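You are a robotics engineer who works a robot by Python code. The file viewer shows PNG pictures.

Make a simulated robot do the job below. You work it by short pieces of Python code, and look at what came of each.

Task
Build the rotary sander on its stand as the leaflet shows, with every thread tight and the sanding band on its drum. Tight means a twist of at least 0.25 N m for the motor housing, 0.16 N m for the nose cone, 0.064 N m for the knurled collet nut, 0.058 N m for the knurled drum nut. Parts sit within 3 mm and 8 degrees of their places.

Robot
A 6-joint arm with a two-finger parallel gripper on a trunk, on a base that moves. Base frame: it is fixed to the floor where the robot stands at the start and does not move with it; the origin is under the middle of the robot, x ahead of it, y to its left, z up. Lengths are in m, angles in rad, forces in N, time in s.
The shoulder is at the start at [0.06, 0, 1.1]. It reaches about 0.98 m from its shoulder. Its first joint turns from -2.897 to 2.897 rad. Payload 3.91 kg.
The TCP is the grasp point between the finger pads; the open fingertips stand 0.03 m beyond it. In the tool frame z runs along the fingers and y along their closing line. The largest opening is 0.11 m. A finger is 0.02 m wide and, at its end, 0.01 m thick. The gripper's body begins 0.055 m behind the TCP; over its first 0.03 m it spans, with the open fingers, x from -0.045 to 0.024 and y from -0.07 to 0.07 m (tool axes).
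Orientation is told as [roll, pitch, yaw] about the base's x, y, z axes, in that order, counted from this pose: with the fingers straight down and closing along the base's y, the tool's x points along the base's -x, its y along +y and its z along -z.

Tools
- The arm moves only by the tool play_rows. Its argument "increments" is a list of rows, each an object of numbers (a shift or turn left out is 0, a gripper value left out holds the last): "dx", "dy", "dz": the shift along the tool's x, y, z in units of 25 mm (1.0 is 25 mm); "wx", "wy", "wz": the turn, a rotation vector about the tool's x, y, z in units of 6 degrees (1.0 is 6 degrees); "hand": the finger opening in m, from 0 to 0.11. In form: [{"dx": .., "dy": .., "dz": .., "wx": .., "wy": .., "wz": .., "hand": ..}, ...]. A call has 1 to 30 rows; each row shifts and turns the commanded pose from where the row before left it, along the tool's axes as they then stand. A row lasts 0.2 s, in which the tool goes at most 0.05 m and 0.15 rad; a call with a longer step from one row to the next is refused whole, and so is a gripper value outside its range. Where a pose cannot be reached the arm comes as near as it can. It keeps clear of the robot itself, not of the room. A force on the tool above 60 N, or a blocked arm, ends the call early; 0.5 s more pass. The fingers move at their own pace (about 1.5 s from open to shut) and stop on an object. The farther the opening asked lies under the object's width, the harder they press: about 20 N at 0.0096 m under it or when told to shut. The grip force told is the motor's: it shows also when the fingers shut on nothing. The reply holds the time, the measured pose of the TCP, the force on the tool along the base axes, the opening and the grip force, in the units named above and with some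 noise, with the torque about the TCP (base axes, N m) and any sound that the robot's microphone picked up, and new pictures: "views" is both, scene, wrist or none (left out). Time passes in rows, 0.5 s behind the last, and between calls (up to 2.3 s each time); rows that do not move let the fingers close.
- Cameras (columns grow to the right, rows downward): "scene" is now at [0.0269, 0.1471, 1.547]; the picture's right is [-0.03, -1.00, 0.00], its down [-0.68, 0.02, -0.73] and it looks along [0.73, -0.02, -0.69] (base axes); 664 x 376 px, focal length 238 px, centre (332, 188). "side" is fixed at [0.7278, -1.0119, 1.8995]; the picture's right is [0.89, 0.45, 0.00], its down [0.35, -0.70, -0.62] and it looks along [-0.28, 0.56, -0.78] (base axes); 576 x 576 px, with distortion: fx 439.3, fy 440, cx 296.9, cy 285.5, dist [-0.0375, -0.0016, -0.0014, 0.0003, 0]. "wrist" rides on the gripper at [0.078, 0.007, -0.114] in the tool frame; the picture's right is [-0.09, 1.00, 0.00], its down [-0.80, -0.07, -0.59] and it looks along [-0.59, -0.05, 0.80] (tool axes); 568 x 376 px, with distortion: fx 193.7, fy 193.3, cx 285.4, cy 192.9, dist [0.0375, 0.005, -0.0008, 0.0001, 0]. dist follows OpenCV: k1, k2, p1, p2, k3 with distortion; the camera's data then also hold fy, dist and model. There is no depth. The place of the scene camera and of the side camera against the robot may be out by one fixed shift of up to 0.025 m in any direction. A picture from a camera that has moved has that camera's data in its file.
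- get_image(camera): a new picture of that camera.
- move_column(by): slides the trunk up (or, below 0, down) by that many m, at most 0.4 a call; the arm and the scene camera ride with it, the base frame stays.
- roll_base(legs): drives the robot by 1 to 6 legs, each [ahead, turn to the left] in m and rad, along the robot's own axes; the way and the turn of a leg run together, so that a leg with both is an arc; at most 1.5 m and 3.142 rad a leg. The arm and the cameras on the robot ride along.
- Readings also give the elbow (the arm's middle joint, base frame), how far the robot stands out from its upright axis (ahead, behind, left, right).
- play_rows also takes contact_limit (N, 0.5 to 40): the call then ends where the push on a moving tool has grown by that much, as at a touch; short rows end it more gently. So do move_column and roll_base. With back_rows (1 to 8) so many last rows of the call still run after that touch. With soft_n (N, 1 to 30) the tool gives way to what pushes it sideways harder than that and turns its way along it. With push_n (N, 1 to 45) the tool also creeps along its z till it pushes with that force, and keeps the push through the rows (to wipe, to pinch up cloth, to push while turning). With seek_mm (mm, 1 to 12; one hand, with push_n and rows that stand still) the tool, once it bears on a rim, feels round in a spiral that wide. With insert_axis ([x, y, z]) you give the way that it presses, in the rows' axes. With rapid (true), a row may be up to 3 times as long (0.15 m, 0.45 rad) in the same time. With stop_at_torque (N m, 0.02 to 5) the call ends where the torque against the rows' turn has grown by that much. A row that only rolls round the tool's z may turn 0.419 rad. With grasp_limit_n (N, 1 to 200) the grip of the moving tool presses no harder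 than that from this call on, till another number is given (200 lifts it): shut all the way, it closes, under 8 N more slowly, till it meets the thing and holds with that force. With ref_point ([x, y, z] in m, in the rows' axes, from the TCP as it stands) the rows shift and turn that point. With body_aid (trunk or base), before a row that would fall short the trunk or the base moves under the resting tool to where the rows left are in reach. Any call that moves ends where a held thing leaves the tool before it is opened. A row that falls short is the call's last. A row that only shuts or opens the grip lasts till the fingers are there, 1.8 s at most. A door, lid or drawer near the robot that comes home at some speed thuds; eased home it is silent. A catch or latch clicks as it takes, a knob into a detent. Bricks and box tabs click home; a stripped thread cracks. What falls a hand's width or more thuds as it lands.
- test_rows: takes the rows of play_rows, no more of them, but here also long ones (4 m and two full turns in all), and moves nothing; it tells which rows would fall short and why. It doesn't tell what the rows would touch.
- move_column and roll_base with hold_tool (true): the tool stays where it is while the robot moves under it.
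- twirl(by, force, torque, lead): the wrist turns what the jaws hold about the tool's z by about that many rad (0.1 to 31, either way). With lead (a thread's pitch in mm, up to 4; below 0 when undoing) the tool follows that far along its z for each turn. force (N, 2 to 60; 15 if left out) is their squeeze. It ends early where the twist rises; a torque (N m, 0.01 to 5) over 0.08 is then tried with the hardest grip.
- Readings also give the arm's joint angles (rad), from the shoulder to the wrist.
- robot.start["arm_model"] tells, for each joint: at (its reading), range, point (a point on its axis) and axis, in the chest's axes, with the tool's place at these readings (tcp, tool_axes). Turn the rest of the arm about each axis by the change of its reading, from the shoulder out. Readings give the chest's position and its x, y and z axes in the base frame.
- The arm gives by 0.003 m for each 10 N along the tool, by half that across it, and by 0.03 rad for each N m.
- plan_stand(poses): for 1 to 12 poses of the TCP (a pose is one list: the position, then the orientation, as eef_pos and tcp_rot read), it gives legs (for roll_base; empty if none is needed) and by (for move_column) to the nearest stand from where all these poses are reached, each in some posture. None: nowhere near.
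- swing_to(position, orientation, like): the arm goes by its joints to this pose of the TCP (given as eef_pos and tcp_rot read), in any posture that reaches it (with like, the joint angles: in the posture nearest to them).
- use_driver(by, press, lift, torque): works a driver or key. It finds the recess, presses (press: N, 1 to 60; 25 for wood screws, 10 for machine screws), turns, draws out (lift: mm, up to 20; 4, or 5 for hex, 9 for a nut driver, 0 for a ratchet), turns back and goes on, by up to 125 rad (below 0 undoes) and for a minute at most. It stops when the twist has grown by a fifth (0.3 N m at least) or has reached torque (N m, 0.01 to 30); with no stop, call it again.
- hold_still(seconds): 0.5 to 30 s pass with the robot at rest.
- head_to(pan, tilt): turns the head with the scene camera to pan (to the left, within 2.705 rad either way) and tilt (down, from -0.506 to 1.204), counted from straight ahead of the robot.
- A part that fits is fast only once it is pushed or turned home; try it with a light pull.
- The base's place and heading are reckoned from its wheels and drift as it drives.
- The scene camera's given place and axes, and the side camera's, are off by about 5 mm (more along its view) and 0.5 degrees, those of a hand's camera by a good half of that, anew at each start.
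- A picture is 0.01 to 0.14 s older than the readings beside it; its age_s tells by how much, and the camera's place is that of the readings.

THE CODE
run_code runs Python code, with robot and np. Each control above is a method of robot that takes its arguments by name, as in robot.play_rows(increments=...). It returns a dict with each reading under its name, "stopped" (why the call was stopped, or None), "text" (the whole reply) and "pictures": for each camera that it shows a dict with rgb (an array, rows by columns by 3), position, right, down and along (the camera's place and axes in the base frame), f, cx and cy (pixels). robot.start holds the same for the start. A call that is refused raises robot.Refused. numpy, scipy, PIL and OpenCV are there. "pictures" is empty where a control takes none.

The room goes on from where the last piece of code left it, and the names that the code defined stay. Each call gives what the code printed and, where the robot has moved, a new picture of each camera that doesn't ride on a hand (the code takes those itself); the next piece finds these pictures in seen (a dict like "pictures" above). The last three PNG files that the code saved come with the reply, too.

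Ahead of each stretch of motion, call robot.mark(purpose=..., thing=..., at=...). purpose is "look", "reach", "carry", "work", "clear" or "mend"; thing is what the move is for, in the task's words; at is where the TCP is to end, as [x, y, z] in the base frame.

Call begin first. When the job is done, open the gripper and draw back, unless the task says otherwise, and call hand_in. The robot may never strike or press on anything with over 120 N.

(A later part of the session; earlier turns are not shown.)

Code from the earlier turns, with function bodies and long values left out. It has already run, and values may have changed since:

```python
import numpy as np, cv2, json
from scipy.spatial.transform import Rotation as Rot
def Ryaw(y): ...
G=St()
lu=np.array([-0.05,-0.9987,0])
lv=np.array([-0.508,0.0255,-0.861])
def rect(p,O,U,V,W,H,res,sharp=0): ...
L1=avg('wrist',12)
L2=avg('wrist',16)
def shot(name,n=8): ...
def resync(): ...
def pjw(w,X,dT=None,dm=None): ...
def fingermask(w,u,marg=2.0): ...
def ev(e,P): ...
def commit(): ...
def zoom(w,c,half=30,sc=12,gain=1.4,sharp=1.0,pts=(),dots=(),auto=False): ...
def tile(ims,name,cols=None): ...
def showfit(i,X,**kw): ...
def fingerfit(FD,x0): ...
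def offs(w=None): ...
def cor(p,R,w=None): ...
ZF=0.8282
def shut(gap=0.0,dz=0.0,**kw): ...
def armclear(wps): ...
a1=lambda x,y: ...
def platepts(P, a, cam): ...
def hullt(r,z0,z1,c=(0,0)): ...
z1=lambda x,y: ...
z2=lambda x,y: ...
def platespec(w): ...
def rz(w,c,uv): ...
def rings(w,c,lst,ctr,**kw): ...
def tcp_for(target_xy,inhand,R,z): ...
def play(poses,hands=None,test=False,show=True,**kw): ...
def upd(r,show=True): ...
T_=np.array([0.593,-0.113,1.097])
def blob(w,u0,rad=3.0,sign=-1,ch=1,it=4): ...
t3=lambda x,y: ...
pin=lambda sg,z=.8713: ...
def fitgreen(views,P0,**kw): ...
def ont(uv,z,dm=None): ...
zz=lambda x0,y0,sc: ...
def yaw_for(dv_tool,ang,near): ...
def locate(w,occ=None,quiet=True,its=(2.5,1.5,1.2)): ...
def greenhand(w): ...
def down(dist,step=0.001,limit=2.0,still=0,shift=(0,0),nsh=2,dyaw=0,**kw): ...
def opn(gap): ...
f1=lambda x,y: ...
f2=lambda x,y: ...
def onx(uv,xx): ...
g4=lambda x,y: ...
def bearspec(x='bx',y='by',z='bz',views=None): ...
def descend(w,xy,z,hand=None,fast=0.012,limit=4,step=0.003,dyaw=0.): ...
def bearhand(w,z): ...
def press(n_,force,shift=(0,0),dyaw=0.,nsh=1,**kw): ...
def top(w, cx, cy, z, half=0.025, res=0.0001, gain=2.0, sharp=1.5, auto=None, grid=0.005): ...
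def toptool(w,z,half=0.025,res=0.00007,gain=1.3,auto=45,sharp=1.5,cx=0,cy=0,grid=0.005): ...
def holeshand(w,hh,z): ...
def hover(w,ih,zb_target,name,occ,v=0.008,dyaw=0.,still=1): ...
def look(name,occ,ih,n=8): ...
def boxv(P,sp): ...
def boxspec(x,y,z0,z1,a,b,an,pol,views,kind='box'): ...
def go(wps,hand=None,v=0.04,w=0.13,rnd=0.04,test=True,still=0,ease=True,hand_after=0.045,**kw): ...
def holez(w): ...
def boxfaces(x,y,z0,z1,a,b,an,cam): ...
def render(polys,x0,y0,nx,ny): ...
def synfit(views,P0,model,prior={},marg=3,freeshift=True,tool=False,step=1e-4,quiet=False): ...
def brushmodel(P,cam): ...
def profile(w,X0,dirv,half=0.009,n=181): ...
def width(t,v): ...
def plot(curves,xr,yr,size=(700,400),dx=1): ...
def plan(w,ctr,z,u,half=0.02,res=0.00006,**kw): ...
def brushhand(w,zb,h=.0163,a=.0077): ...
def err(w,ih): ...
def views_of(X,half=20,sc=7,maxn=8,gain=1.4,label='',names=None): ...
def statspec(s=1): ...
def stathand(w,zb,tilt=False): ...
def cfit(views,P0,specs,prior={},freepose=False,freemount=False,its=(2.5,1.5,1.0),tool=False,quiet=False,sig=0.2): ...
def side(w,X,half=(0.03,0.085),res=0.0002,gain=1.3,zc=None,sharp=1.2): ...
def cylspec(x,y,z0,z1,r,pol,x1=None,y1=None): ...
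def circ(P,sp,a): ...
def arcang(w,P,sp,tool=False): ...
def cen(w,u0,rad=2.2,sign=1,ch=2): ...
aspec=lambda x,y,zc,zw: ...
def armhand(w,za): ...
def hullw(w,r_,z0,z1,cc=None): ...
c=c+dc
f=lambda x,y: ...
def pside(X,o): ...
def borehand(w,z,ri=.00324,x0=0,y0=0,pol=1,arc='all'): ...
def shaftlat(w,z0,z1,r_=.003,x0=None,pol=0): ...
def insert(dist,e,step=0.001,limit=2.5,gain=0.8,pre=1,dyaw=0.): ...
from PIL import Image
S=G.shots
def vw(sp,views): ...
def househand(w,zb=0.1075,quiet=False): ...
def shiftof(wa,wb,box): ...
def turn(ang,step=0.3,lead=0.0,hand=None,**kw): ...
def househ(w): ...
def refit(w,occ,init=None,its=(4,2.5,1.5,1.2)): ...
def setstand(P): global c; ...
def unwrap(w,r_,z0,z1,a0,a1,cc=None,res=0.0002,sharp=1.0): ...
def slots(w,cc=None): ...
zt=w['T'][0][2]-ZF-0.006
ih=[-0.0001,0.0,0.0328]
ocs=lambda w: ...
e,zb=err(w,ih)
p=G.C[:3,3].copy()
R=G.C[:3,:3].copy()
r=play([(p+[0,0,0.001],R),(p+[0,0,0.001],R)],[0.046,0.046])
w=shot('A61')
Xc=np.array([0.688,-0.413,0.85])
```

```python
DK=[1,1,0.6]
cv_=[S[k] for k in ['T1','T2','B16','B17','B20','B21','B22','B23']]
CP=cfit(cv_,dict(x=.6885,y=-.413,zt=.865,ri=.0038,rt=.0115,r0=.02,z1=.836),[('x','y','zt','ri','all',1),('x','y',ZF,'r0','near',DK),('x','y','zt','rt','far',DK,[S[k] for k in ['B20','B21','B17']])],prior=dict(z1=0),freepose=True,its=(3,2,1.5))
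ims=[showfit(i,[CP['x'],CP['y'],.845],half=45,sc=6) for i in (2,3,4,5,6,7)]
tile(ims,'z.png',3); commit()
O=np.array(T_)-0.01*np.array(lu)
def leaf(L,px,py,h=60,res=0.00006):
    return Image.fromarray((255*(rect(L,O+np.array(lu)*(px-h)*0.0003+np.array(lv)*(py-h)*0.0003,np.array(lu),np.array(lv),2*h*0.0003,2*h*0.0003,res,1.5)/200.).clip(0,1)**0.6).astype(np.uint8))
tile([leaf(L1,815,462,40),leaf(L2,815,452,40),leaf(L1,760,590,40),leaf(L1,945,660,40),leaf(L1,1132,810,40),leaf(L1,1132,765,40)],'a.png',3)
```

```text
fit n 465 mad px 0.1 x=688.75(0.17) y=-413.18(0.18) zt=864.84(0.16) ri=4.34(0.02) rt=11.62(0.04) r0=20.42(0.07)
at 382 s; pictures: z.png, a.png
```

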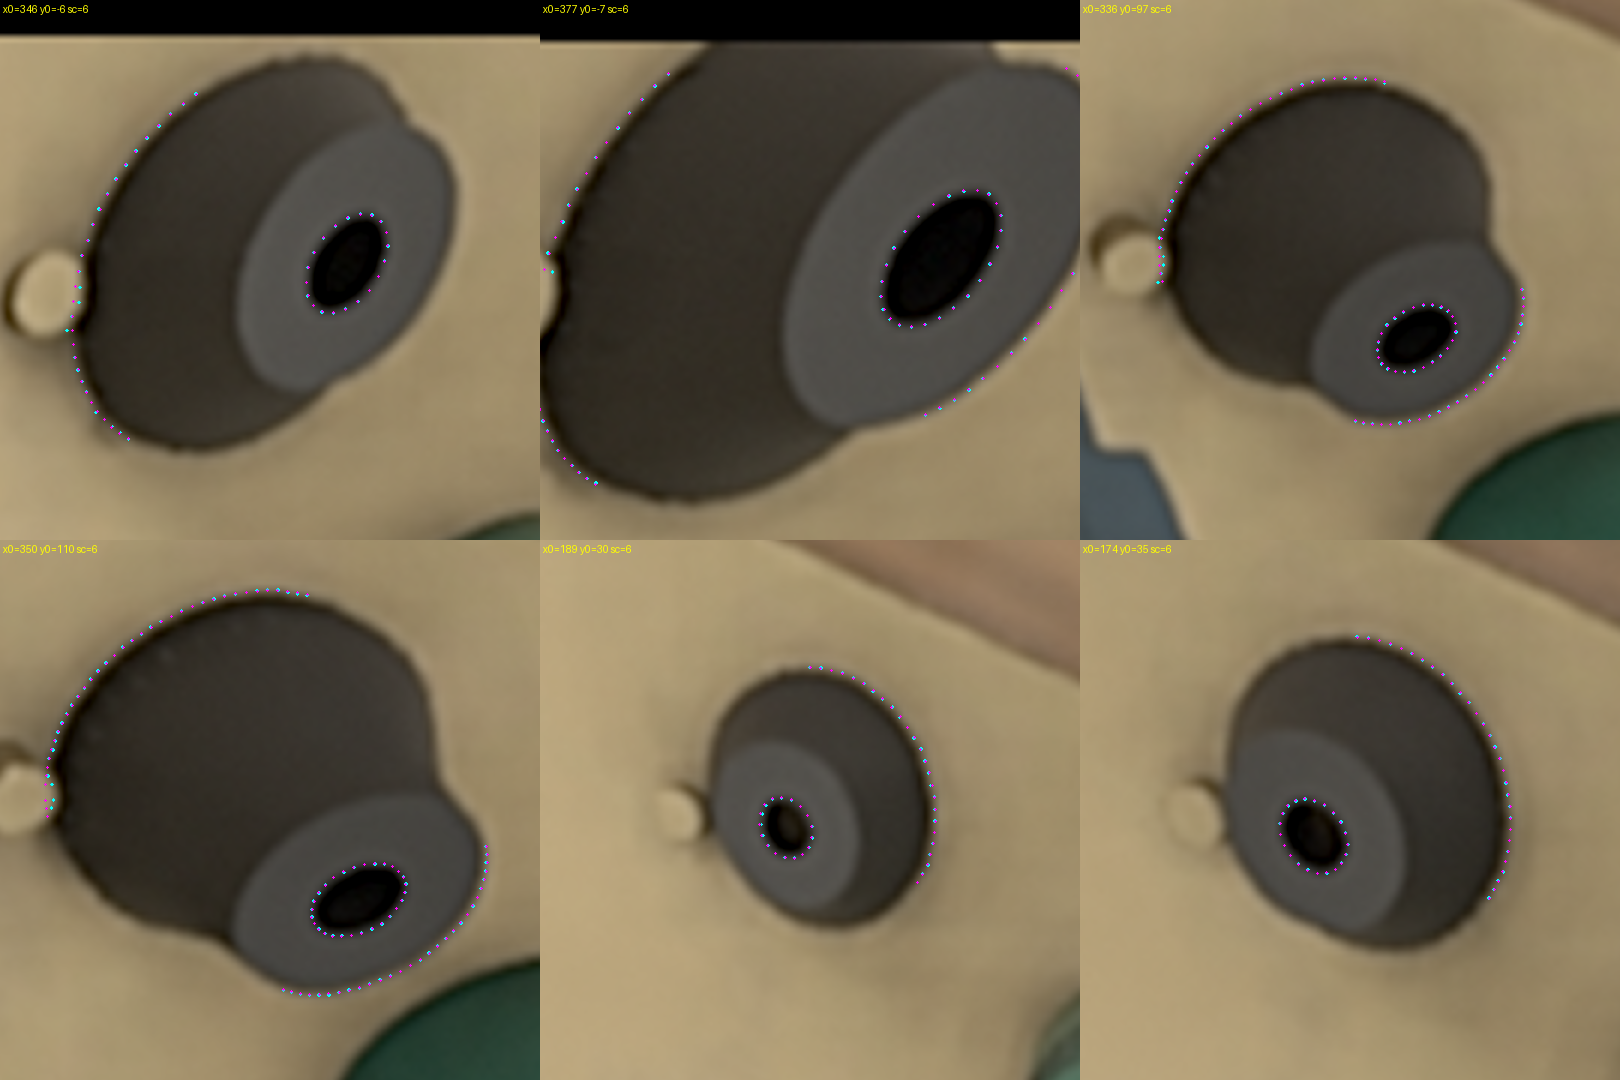

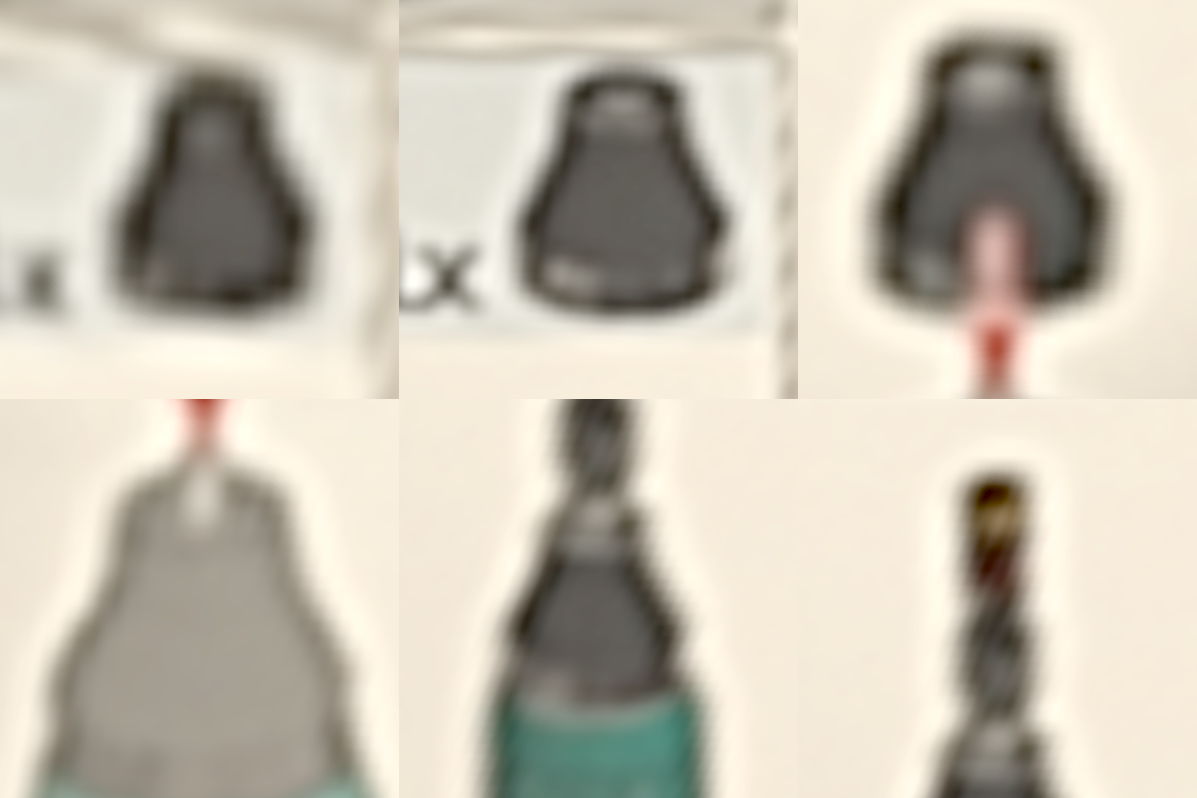

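```python
yc=1.87
robot.mark(purpose="reach", thing="nose cone", at=[CP['x'],CP['y'],0.861])
p=G.C[:3,3].copy()
wps=[(np.array([p[0],p[1],1.07]),Ryaw(1.7)),(np.array([0.735,0.0,1.05]),Ryaw(1.75)),(np.array([CP['x']+0.008,CP['y']+0.025,0.945]),Ryaw(yc)),(np.array([CP['x']-0.001,CP['y'],0.892]),Ryaw(yc))]
armclear(wps)
r=go(wps,hand=0.053,rnd=0.03,still=1)
w=shot('B28')
cv2_=cv_+[w]
CP=cfit(cv2_,CP,[('x','y','zt','ri','all',1),('x','y',ZF,'r0','near',DK),('x','y','zt','rt','far',DK,[S[k] for k in ['B20','B21','B17']])],prior=dict(z1=0),freepose=True,its=(3,2,1.5))
tile([showfit(len(cv_),[CP['x'],CP['y'],.85],half=(70,65),sc=7)],'z.png',1); commit(); print(w['T'][0])
```

```text
arm axis clear 0.107 camera/body clear 0.076
t 386.8 p [ 0.6884 -0.4124  0.8899] rpy [-0.002, -0.001, 1.873] F [-0.2, 0.2, -0.1] T [0.01, 0.01, -0.02] gap 0.0536 grip 0.1 q6 -2.234
   fused [ 0.6886 -0.4127  0.8903] [-0.0011 -0.0031  1.8715]
B28 pose [ 0.6887 -0.4126  0.8903] [-0.0009 -0.0029  1.8716] minus cmd [ 0.9459  0.5874 -1.7308] [3.0535 0.0467 1.5813]
fit n 528 mad px 0.099 x=688.72(0.16) y=-413.18(0.17) zt=864.85(0.16) ri=4.34(0.02) rt=11.62(0.04) r0=20.40(0.06)
[ 0.6889 -0.4127  0.8905]
at 387 s; pictures: scene, side, z.png
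```

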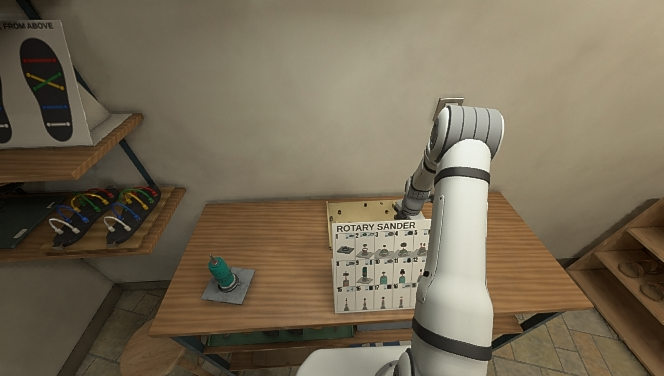

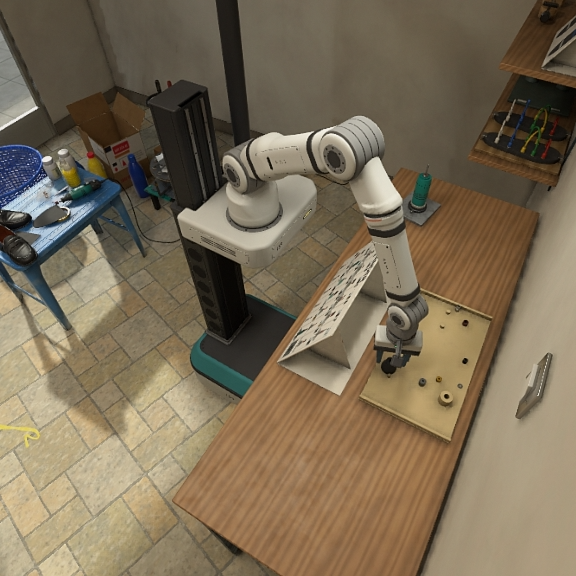

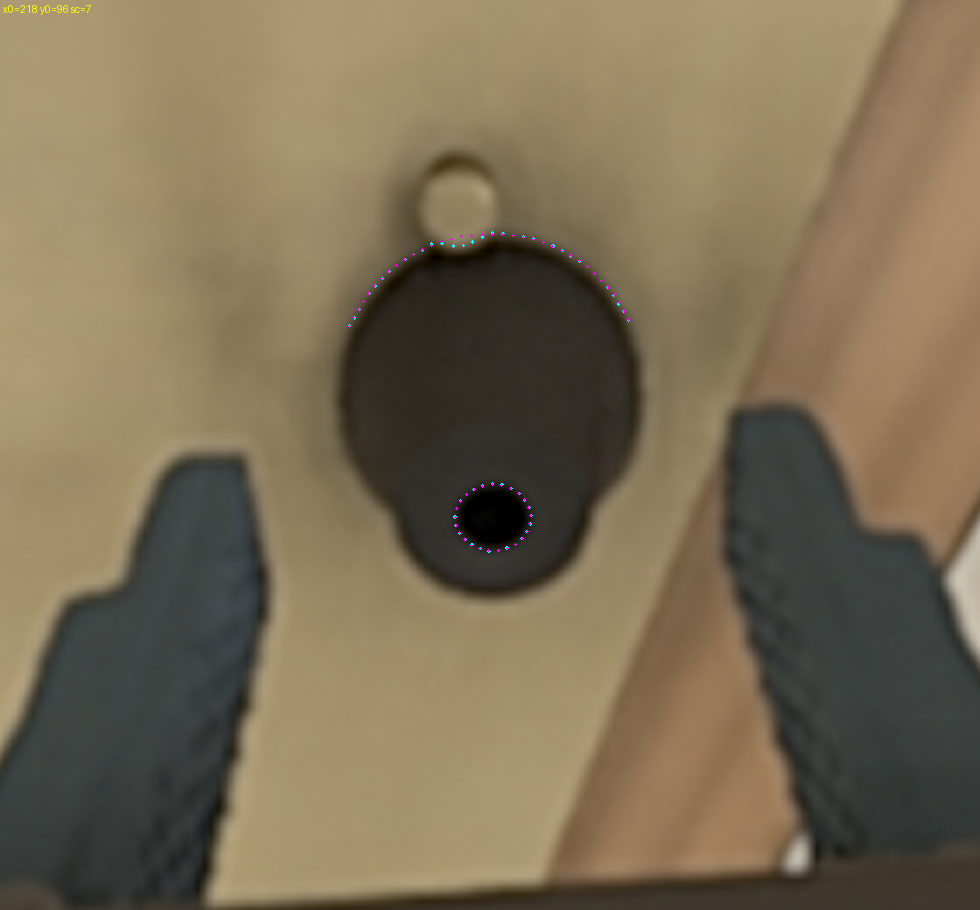

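```python
r=descend(w,(CP['x'],CP['y']),0.8608,step=0.004,limit=4)
w=shot('B29',4)
def conehand(w,zb,fix=True):
    return cfit([w],dict(x=0.,y=0.,zb=zb,h=CP['zt']-ZF,ri=CP['ri'],r0=CP['r0']),[('x','y','zb-h','ri','all',1),('x','y','zb','r0','near',DK)],prior=dict(zb=0.001,h=0,ri=1e-4,r0=1e-4),tool=True,its=(3,2,1.5))
Q=conehand(w,w['T'][0][2]-ZF); print(w['T'][1].T@(np.array([CP['x'],CP['y'],ZF])-w['T'][0])*1e3)
```

```text
t 388.9 p [ 0.6889 -0.4139  0.862 ] rpy [-0.002, -0.001, 1.873] F [-0.5, -0.2, 0.3] T [-0.04, -0.01, -0.01] gap 0.0536 grip 0.1 q6 -2.232
   fused [ 0.6902 -0.4133  0.8618] [-0.0022 -0.0015  1.8725]
B29 pose [ 0.6903 -0.4134  0.8616] [-0.0016 -0.0012  1.8725] minus cmd [ 2.676   0.2198 -0.6861] [ 1.5762 -1.1894  2.4788]
fit n 68 mad px 0.119 x=0.12(0.26) y=1.51(0.05) zb=32.85(0.40) ri=4.42(0.05) r0=20.40(0.09)
[-0.6615  1.4654 33.3827]
at 389 s; pictures: scene, side
```

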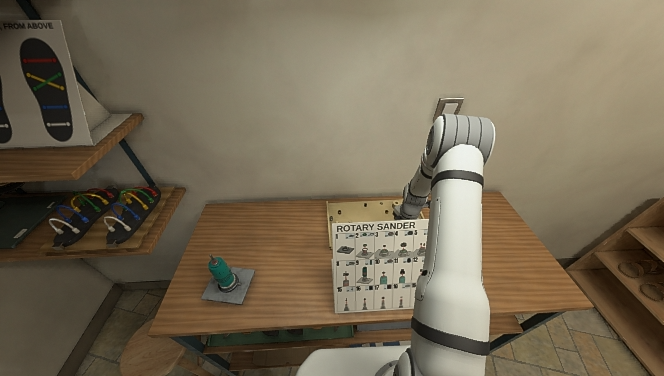

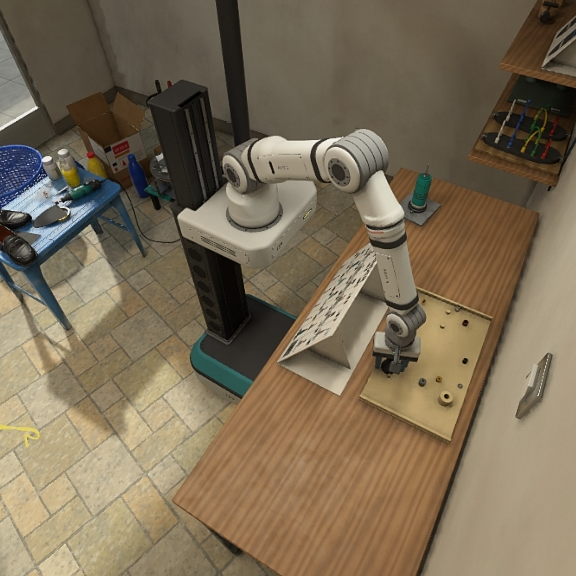

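```python
sh=w['T'][1]@np.array([-0.0001,0.0012,0]); sh[2]=-0.0006
p=G.C[:3,3]+sh; R=G.C[:3,:3].copy()
r=play([(p,R),(p,R)],[0.048,0.0])
w=shot('B30'); Q=conehand(w,w['T'][0][2]-ZF); print(w['T'][1].T@(np.array([CP['x'],CP['y'],ZF])-w['T'][0])*1e3)
tile([showfit(0,[0,0,.02],half=(50,45),sc=9)],'z.png',1)
```

```text
t 389.9 p [ 0.6892 -0.4127  0.8594] rpy [-0.002, -0.001, 1.873] F [-0.7, 0.3, 0.2] T [0.01, 0.03, 0.02] gap 0.0402 grip 19.7 q6 -2.234
   fused [ 0.6891 -0.4131  0.8603] [-0.0012 -0.0022  1.8725]
B30 pose [ 0.6889 -0.413   0.8602] [-0.0009 -0.0023  1.8727] minus cmd [ 2.5172  0.8835 -1.4823] [ 2.4305 -0.2003  2.7167]
fit n 68 mad px 0.118 x=-0.05(0.27) y=-0.01(0.05) zb=32.21(0.40) ri=4.49(0.05) r0=20.35(0.09)
[ 0.1532  0.2867 31.9876]
at 390 s; pictures: scene, side, z.png
```

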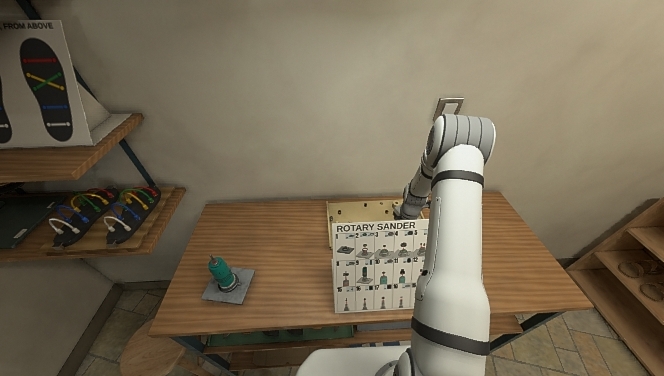

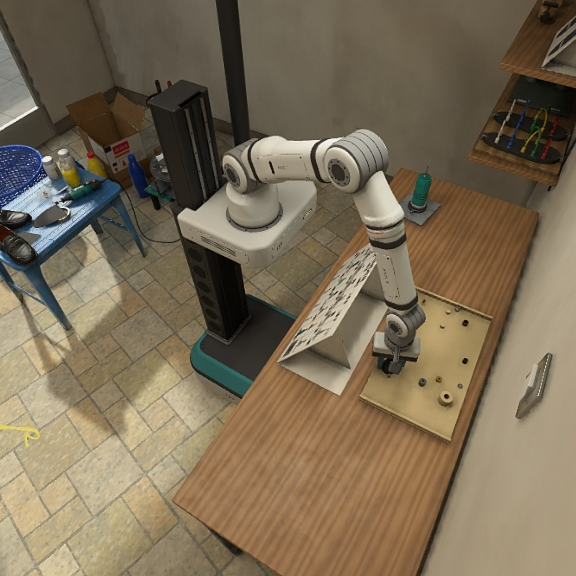

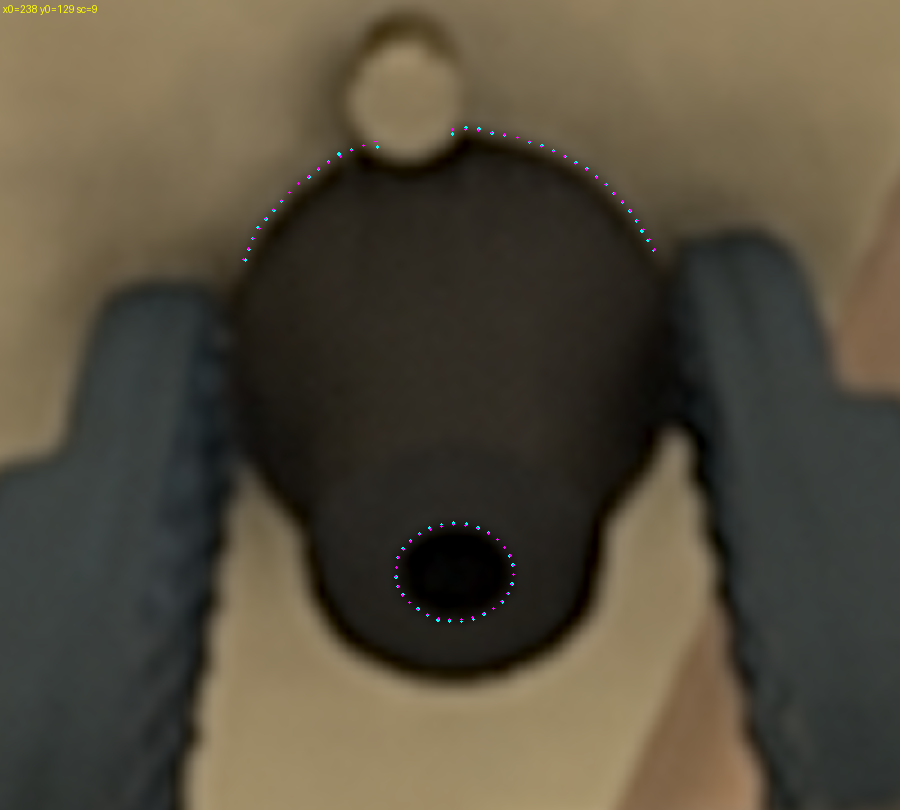

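```python
zb_c=0.0321; ih=[0.0,0.0,zb_c]; occ_=[hullt(0.022,-0.005,zb_c)]; G.tgt=np.array([0.0002,0.0001]); y0=3.6
robot.mark(purpose="carry", thing="nose cone", at=[c[0],c[1],1.003])
p=G.C[:3,3].copy(); cc=c-np.array([0.0008,0.0004])
wps=[(np.array([p[0],p[1],0.92]),Ryaw(yc)),(np.array([0.74,0.0,1.06]),Ryaw(2.7)),(np.array([cc[0],cc[1],1.085]),Ryaw(y0)),(np.array([cc[0],cc[1],1.052]),Ryaw(y0))]
armclear(wps)
r=go(wps,rnd=0.025,still=1)
w=shot('A62'); ocs=lambda w:[hullw(w,0.031,0.84,0.975)]+occ_
locate(w,ocs(w)); e,zb=err(w,ih); print(e*1e3,zb); Q=conehand(w,zb_c)
tile([zoom(w,(288,140),(80,70),6)],'z.png',1)
```

```text
arm axis clear 0.102 camera/body clear 0.093
t 394.7 p [0.5647 0.2327 1.0499] rpy [0.002, 0.005, -2.683] F [-0.6, -0.7, 1.3] T [0.0, -0.01, 0.03] gap 0.0402 grip 19.5 q6 -2.726
   fused [0.5651 0.233  1.0503] [ 0.0012  0.0028 -2.6833]
A62 pose [0.565  0.2329 1.0503] [ 0.002   0.0032 -2.6829] minus cmd [-1.1495  0.9952 -1.7347] [-0.3236 -3.7496  0.3099]
located n 111 dT [ 0.5063  0.3073  1.1049  0.5342 -0.6992  0.5086]
[-1.5004  0.8093] 1.0192705825050132
fit n 70 mad px 0.11 x=-0.25(0.26) y=-0.01(0.05) zb=32.53(0.39) ri=4.38(0.04) r0=20.36(0.09)
at 395 s; pictures: scene, side, z.png
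```

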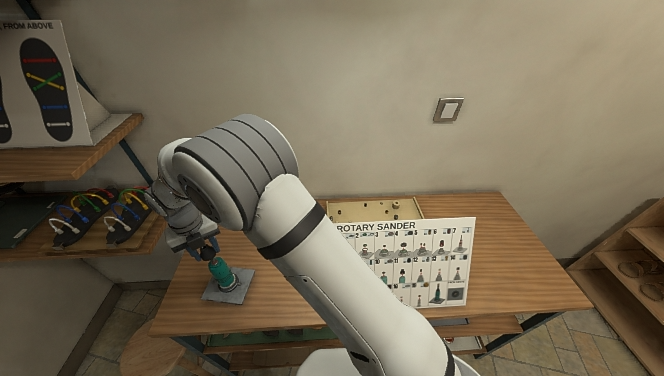

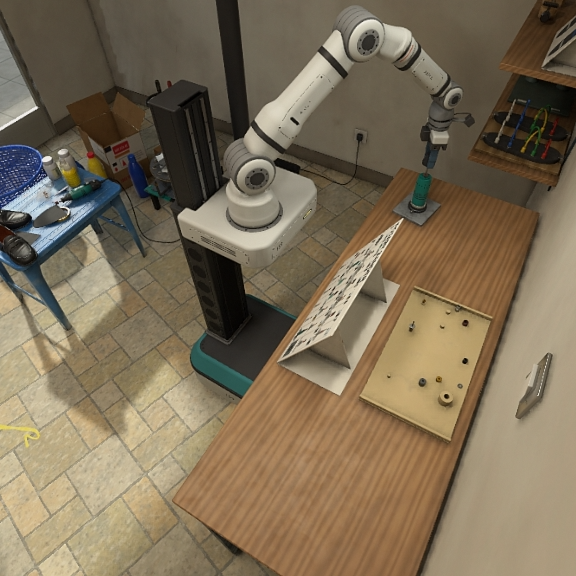

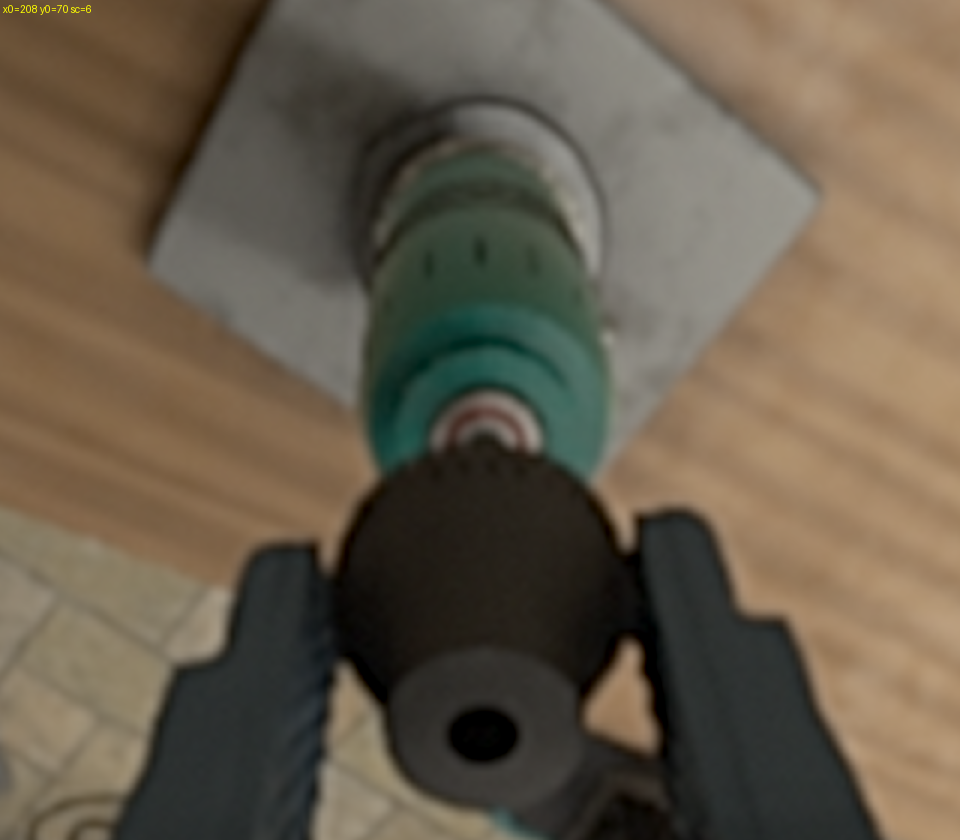

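```python
r=insert(0.039,e,step=0.003,limit=2.5,gain=0.8,pre=1)
w=shot('A63'); locate(w,ocs(w)); e,zb=err(w,ih); print(e*1e3,zb); Q=conehand(w,zb_c)
tile([zoom(w,(288,160),(55,55),8)],'z.png',1)
```

```text
t 398.0 p [0.5673 0.2307 1.0139] rpy [0.0, 0.005, -2.683] F [-0.2, 0.3, -1.0] T [-0.01, 0.0, -0.01] gap 0.0402 grip 19.9 q6 -2.733
   fused [0.5676 0.2312 1.0135] [-0.0011  0.0048 -2.6824]
A63 pose [0.5676 0.2312 1.0131] [-0.0006  0.005  -2.6826] minus cmd [ 0.2737 -0.0369  0.0582] [ 2.7361 -4.2092  0.5889]
located n 113 dT [ 0.2918 -0.086   0.4453  0.0749 -0.256   0.5877]
[ 0.909 -1.18 ] 0.9814038833007086
fit n 36 mad px 0.213 x=0.85(0.56) y=0.01(0.07) zb=31.20(0.75) ri=4.39(0.06) r0=20.43(0.10)
at 398 s; pictures: scene, side, z.png
```

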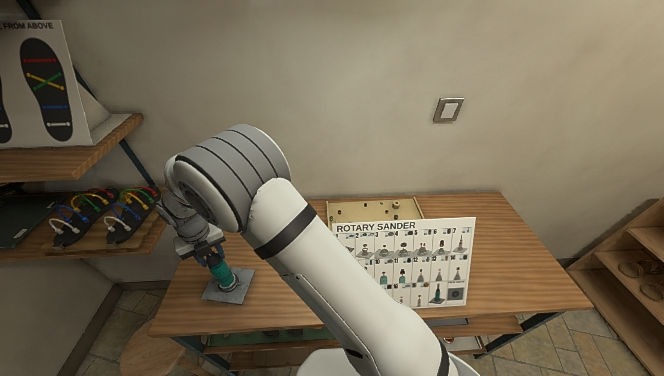

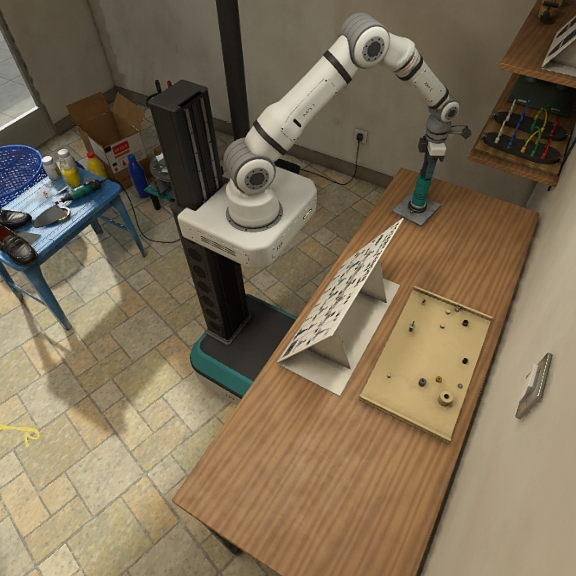

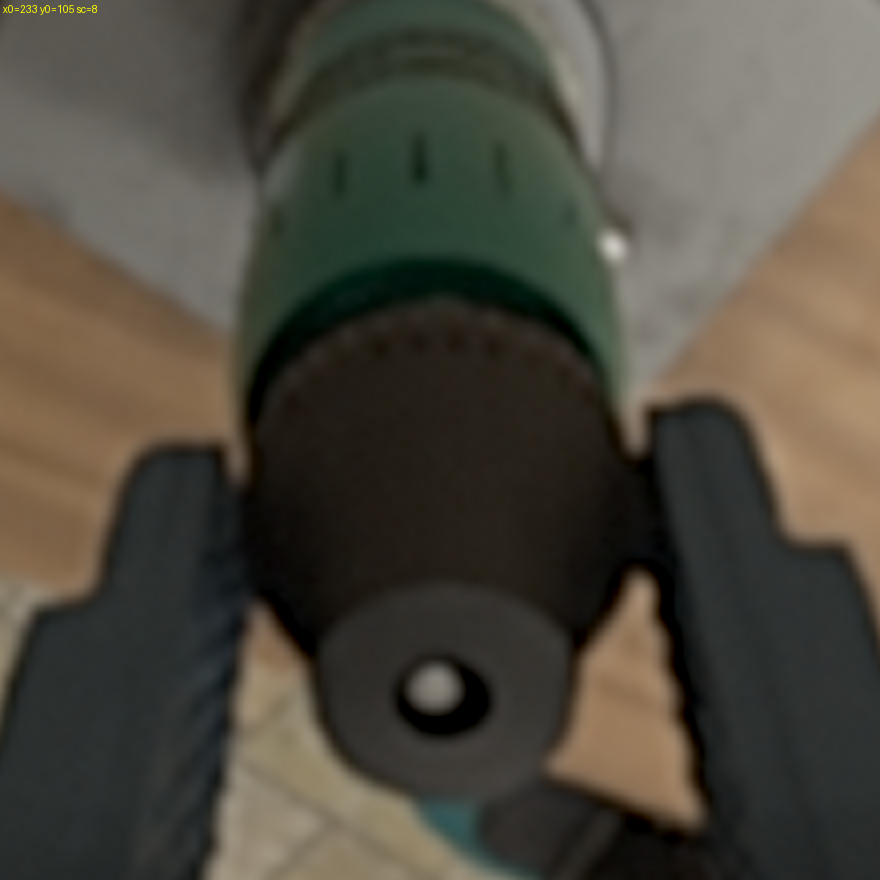

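```python
r=insert(0.014,e,step=0.001,limit=2.5,gain=0.8,pre=1)
w=shot('A64'); locate(w,ocs(w)); e,zb=err(w,ih); print(e*1e3,zb)
tile([zoom(w,(288,160),(55,55),8)],'z.png',1)
```

```text
t 400.6 p [0.5667 0.2321 1.0041] rpy [-0.002, 0.004, -2.684] F [-1.9, 1.2, -0.1] T [-0.02, 0.03, -0.02] gap 0.0402 grip 20.2 q6 -2.733
   >> stopped in row 11: the force on the tool changed by as much as was asked; the commanded pose now lies on the row's line, as far along as the tool got
   fused [0.5673 0.2321 1.0041] [-0.0024  0.0036 -2.6837]
A64 pose [0.5672 0.2323 1.0041] [-0.002   0.0038 -2.6835] minus cmd [0.56   0.1139 0.5664] [ 3.5151 -2.5315 -0.2618]
located n 113 dT [ 0.3067 -0.2578  0.6256 -0.2027 -0.274   1.0088]
[ 0.4298 -0.2409] 0.9726647859597891
at 401 s; pictures: scene, side, z.png
```

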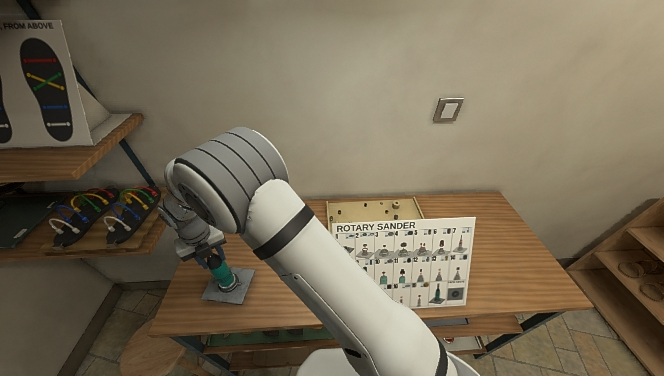

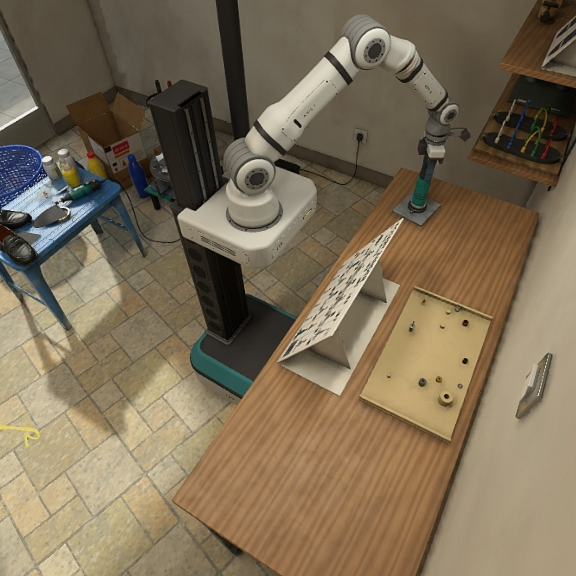

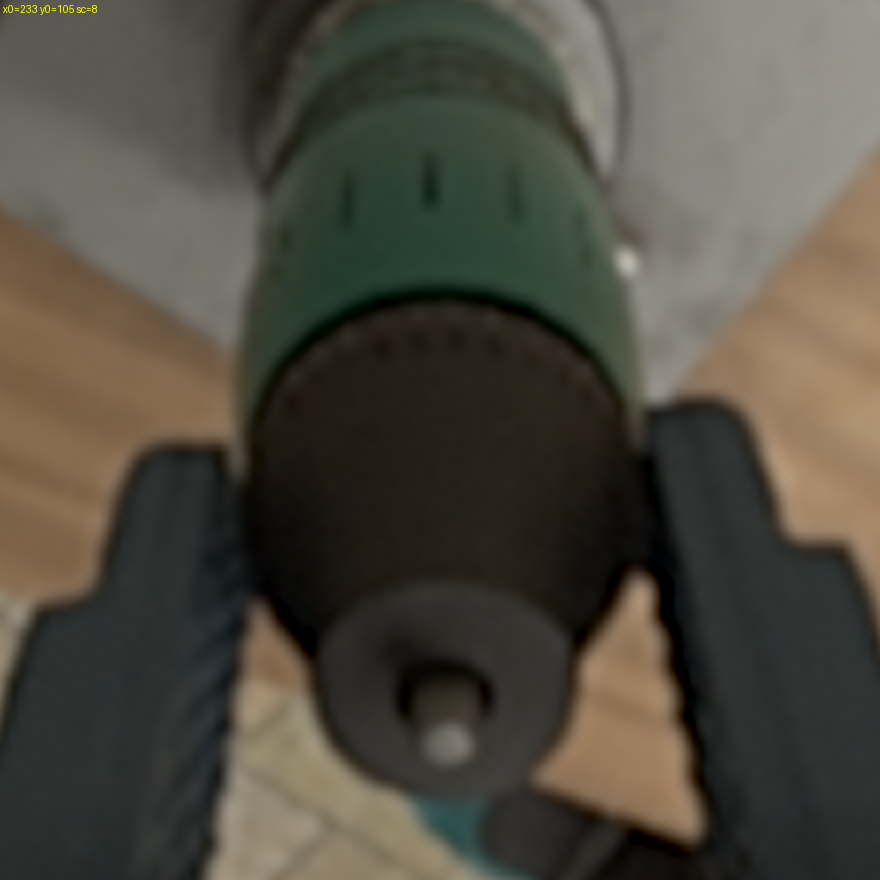

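```python
robot.mark(purpose="work", thing="nose cone", at=[c[0],c[1],1.000])
def turn(ang,step=0.3,lead=0.0,hand=None,shift=(0,0),**kw):
    n=int(np.ceil(abs(ang)/step)); p=G.C[:3,3].copy(); R=G.C[:3,:3].copy(); sh=np.array([shift[0],shift[1],0.])
    ps=[(p+sh*min(1,(i+1)/2)-[0,0,lead*ang*(i+1)/n/2/np.pi],R@Rot.from_euler('z',ang*(i+1)/n).as_matrix()) for i in range(n)]
    return play(ps,[hand]*n,**kw)
z0=S['A64']['T'][0][2]
r=turn(5.5,step=0.3,shift=(-0.0003,0.0002),push_n=2,stop_at_torque=0.14)
w=shot('A65'); locate(w,ocs(w)); e,zb=err(w,ih); print(e*1e3,zb)
tile([zoom(w,(288,160),(55,55),8)],'z.png',1)
```

```text
t 405.0 p [0.5663 0.2328 1.0021] rpy [-0.002, -0.004, -1.9] F [-0.2, 0.9, 0.6] T [-0.01, 0.01, 0.0] gap 0.0402 grip 19.5 q6 2.768
   fused [0.567  0.2327 1.0027] [-0.0021 -0.0029 -1.9001]
A65 pose [0.5668 0.2327 1.0027] [-0.0017 -0.003  -1.9006] minus cmd [0.5027 0.339  0.513 ] [-2.2608  2.5442 -0.5672]
located n 97 dT [ 0.6379  0.1651  1.5186  0.3443 -0.7134  0.2889]
[0.2549 0.4392] 0.9721540440705261
at 405 s; pictures: scene, side, z.png
```

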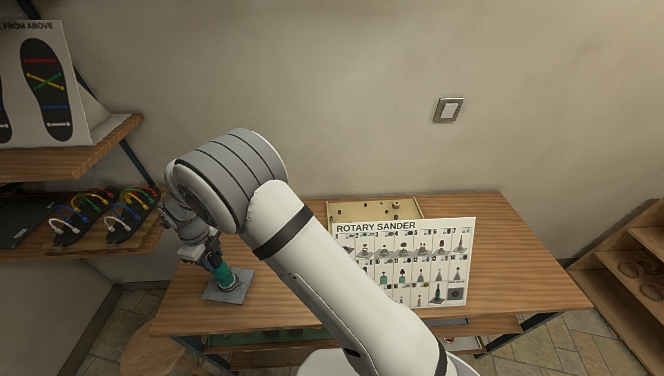

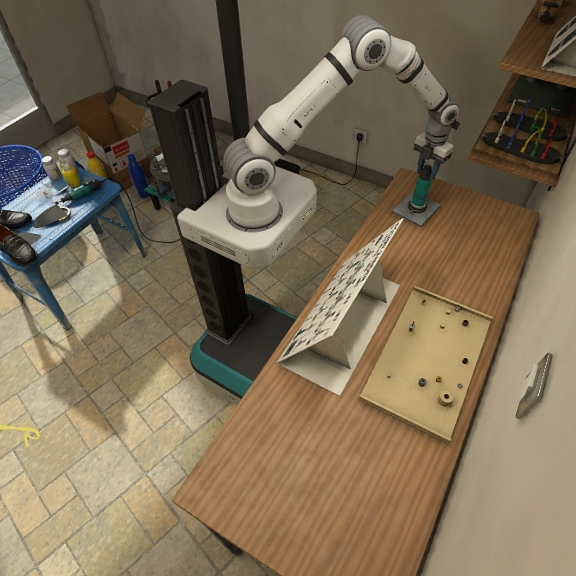

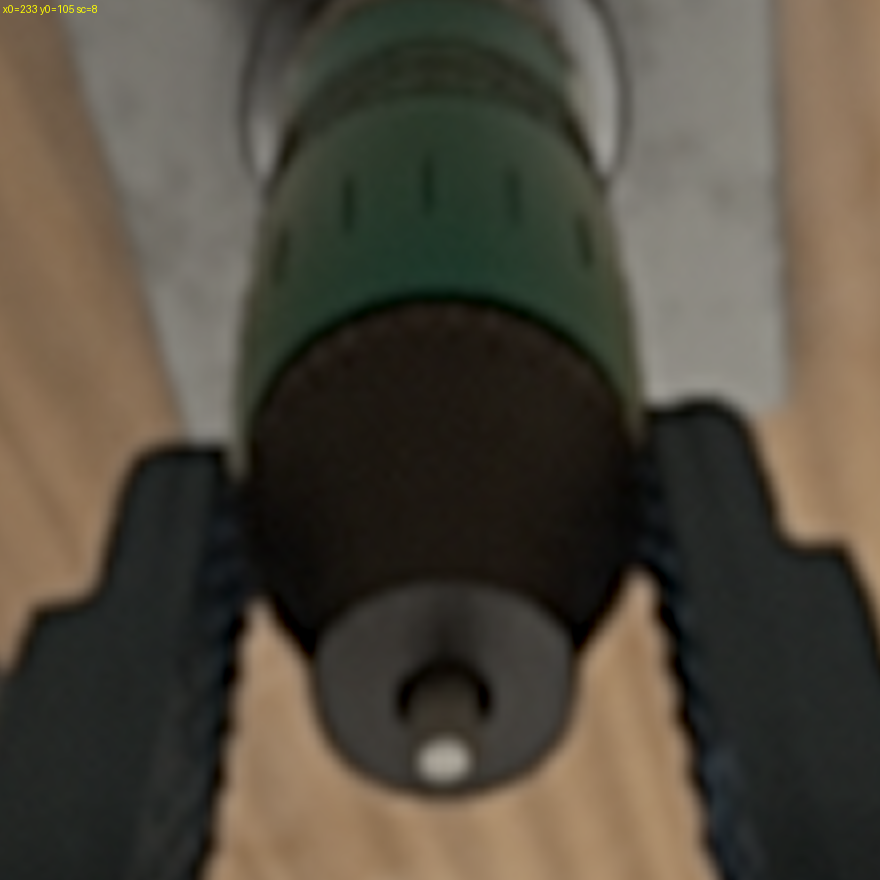

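```python
def rewind(gap,ang,dz=0.0,shift=(0,0),shutgap=0.0,step=0.41):
    n=int(np.ceil(abs(ang)/step)); p=G.C[:3,3].copy(); R=G.C[:3,:3].copy(); sh=np.array([shift[0],shift[1],dz])
    ps=[(p,R)]+[(p,R@Rot.from_euler('z',-ang*(i+1)/n).as_matrix()) for i in range(n)]; hs=[gap]*len(ps)
    if np.abs(sh).max()>0: ps.append((p+sh,ps[-1][1])); hs.append(gap)
    ps.append(ps[-1]); hs.append(shutgap)
    return play(ps,hs)
r=rewind(0.048,5.5)
if not r['stopped']: r=turn(5.5,step=0.3,push_n=2,stop_at_torque=0.14)
w=shot('A66'); locate(w,ocs(w)); e,zb=err(w,ih); print(e*1e3,zb); Q=conehand(w,zb_c)
tile([zoom(w,(288,160),(55,55),8)],'z.png',1)
```

```text
t 410.3 p [0.5664 0.2328 1.0018] rpy [0.002, 0.004, -2.685] F [1.9, -1.2, 0.4] T [0.0, 0.0, 0.02] gap 0.0398 grip 20.0 q6 -2.724
   fused [0.567  0.2328 1.002 ] [ 0.0012  0.0037 -2.6855]
t 414.6 p [0.5658 0.2316 1.0001] rpy [0.002, -0.002, -1.9] F [-0.5, -0.2, -0.1] T [-0.01, -0.05, 0.06] gap 0.0398 grip 19.8 q6 2.772
   fused [0.5672 0.2322 1.0003] [ 0.0011 -0.0015 -1.9013]
A66 pose [0.5673 0.2325 1.0004] [ 0.0017 -0.0016 -1.9015] minus cmd [ 1.0019  0.1468 -0.1187] [-2.0202 -1.0524 -1.5071]
located n 106 dT [0.0577 0.1336 1.5675 0.3689 0.0333 0.4234]
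[0.2654 0.2239] 0.9698329478914415
fit n 65 mad px 0.103 x=2.09(0.25) y=0.19(0.05) zb=29.12(0.40) ri=4.33(0.05) r0=20.52(0.09)
at 415 s; pictures: scene, side, z.png
```

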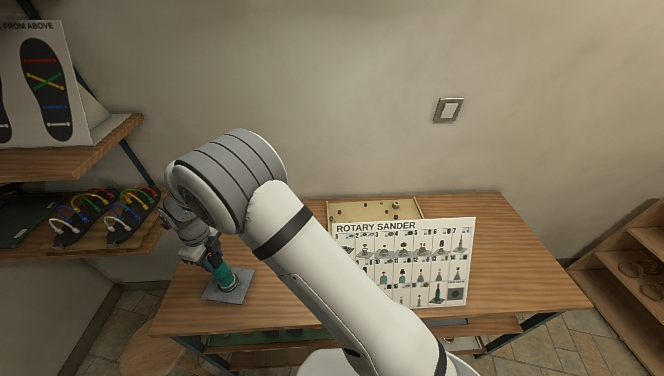

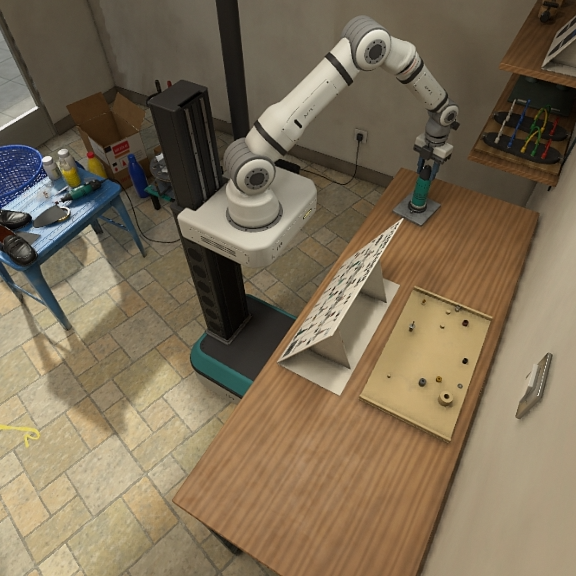

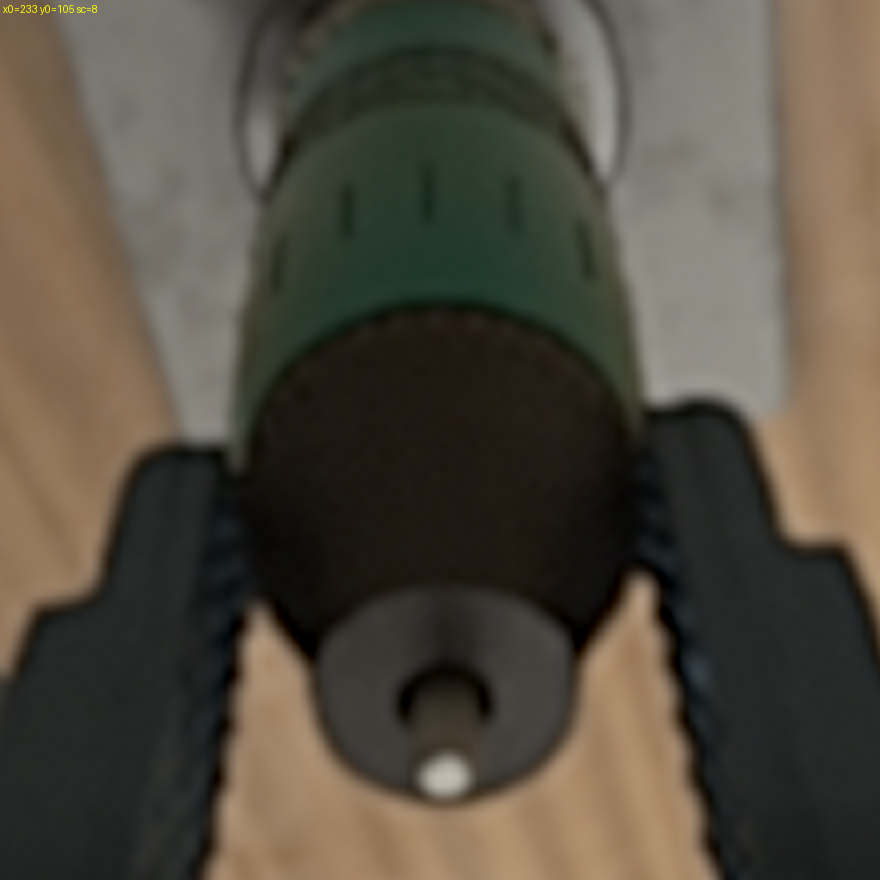

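```python
r=rewind(0.048,5.5,dz=0.0012)
if not r['stopped']: r=turn(5.5,step=0.3,push_n=2,stop_at_torque=0.14)
w=shot('A67'); locate(w,ocs(w)); e,zb=err(w,ih); print(e*1e3,zb); Q=conehand(w,zb_c)
tile([zoom(w,(288,160),(55,55),8)],'z.png',1)
```

```text
t 419.5 p [0.5668 0.2319 1.0005] rpy [-0.003, 0.0, -2.682] F [-1.0, -0.3, 0.2] T [-0.02, 0.0, 0.02] gap 0.0398 grip 19.7 q6 -2.735
   fused [0.567  0.2318 1.0009] [-0.0027 -0.0005 -2.6825]
t 421.3 p [0.5669 0.2322 1.    ] rpy [-0.002, 0.001, 2.236] F [0.3, -0.8, 0.6] T [-0.02, 0.01, -0.13] gap 0.0395 grip 19.3 q6 -1.367
   >> stopped in row 7: the torque grew by the amount asked; the commanded pose is now the measured one
   fused [0.5672 0.2321 1.0003] [-0.001   0.0005  2.2361]
A67 pose [0.5671 0.2322 1.0001] [-0.0005  0.001   2.2359] minus cmd [ 0.5295 -0.5884 -0.9892] [-0.4482 -1.0399 -0.1959]
located n 112 dT [-0.0569  0.4793  0.6083  0.4481  0.3145 -0.8554]
[-0.1108  0.2513] 0.9686316655306104
fit n 65 mad px 0.248 x=0.80(0.28) y=0.04(0.07) zb=31.74(0.45) ri=4.49(0.06) r0=20.42(0.09)
at 421 s; pictures: scene, side, z.png
```

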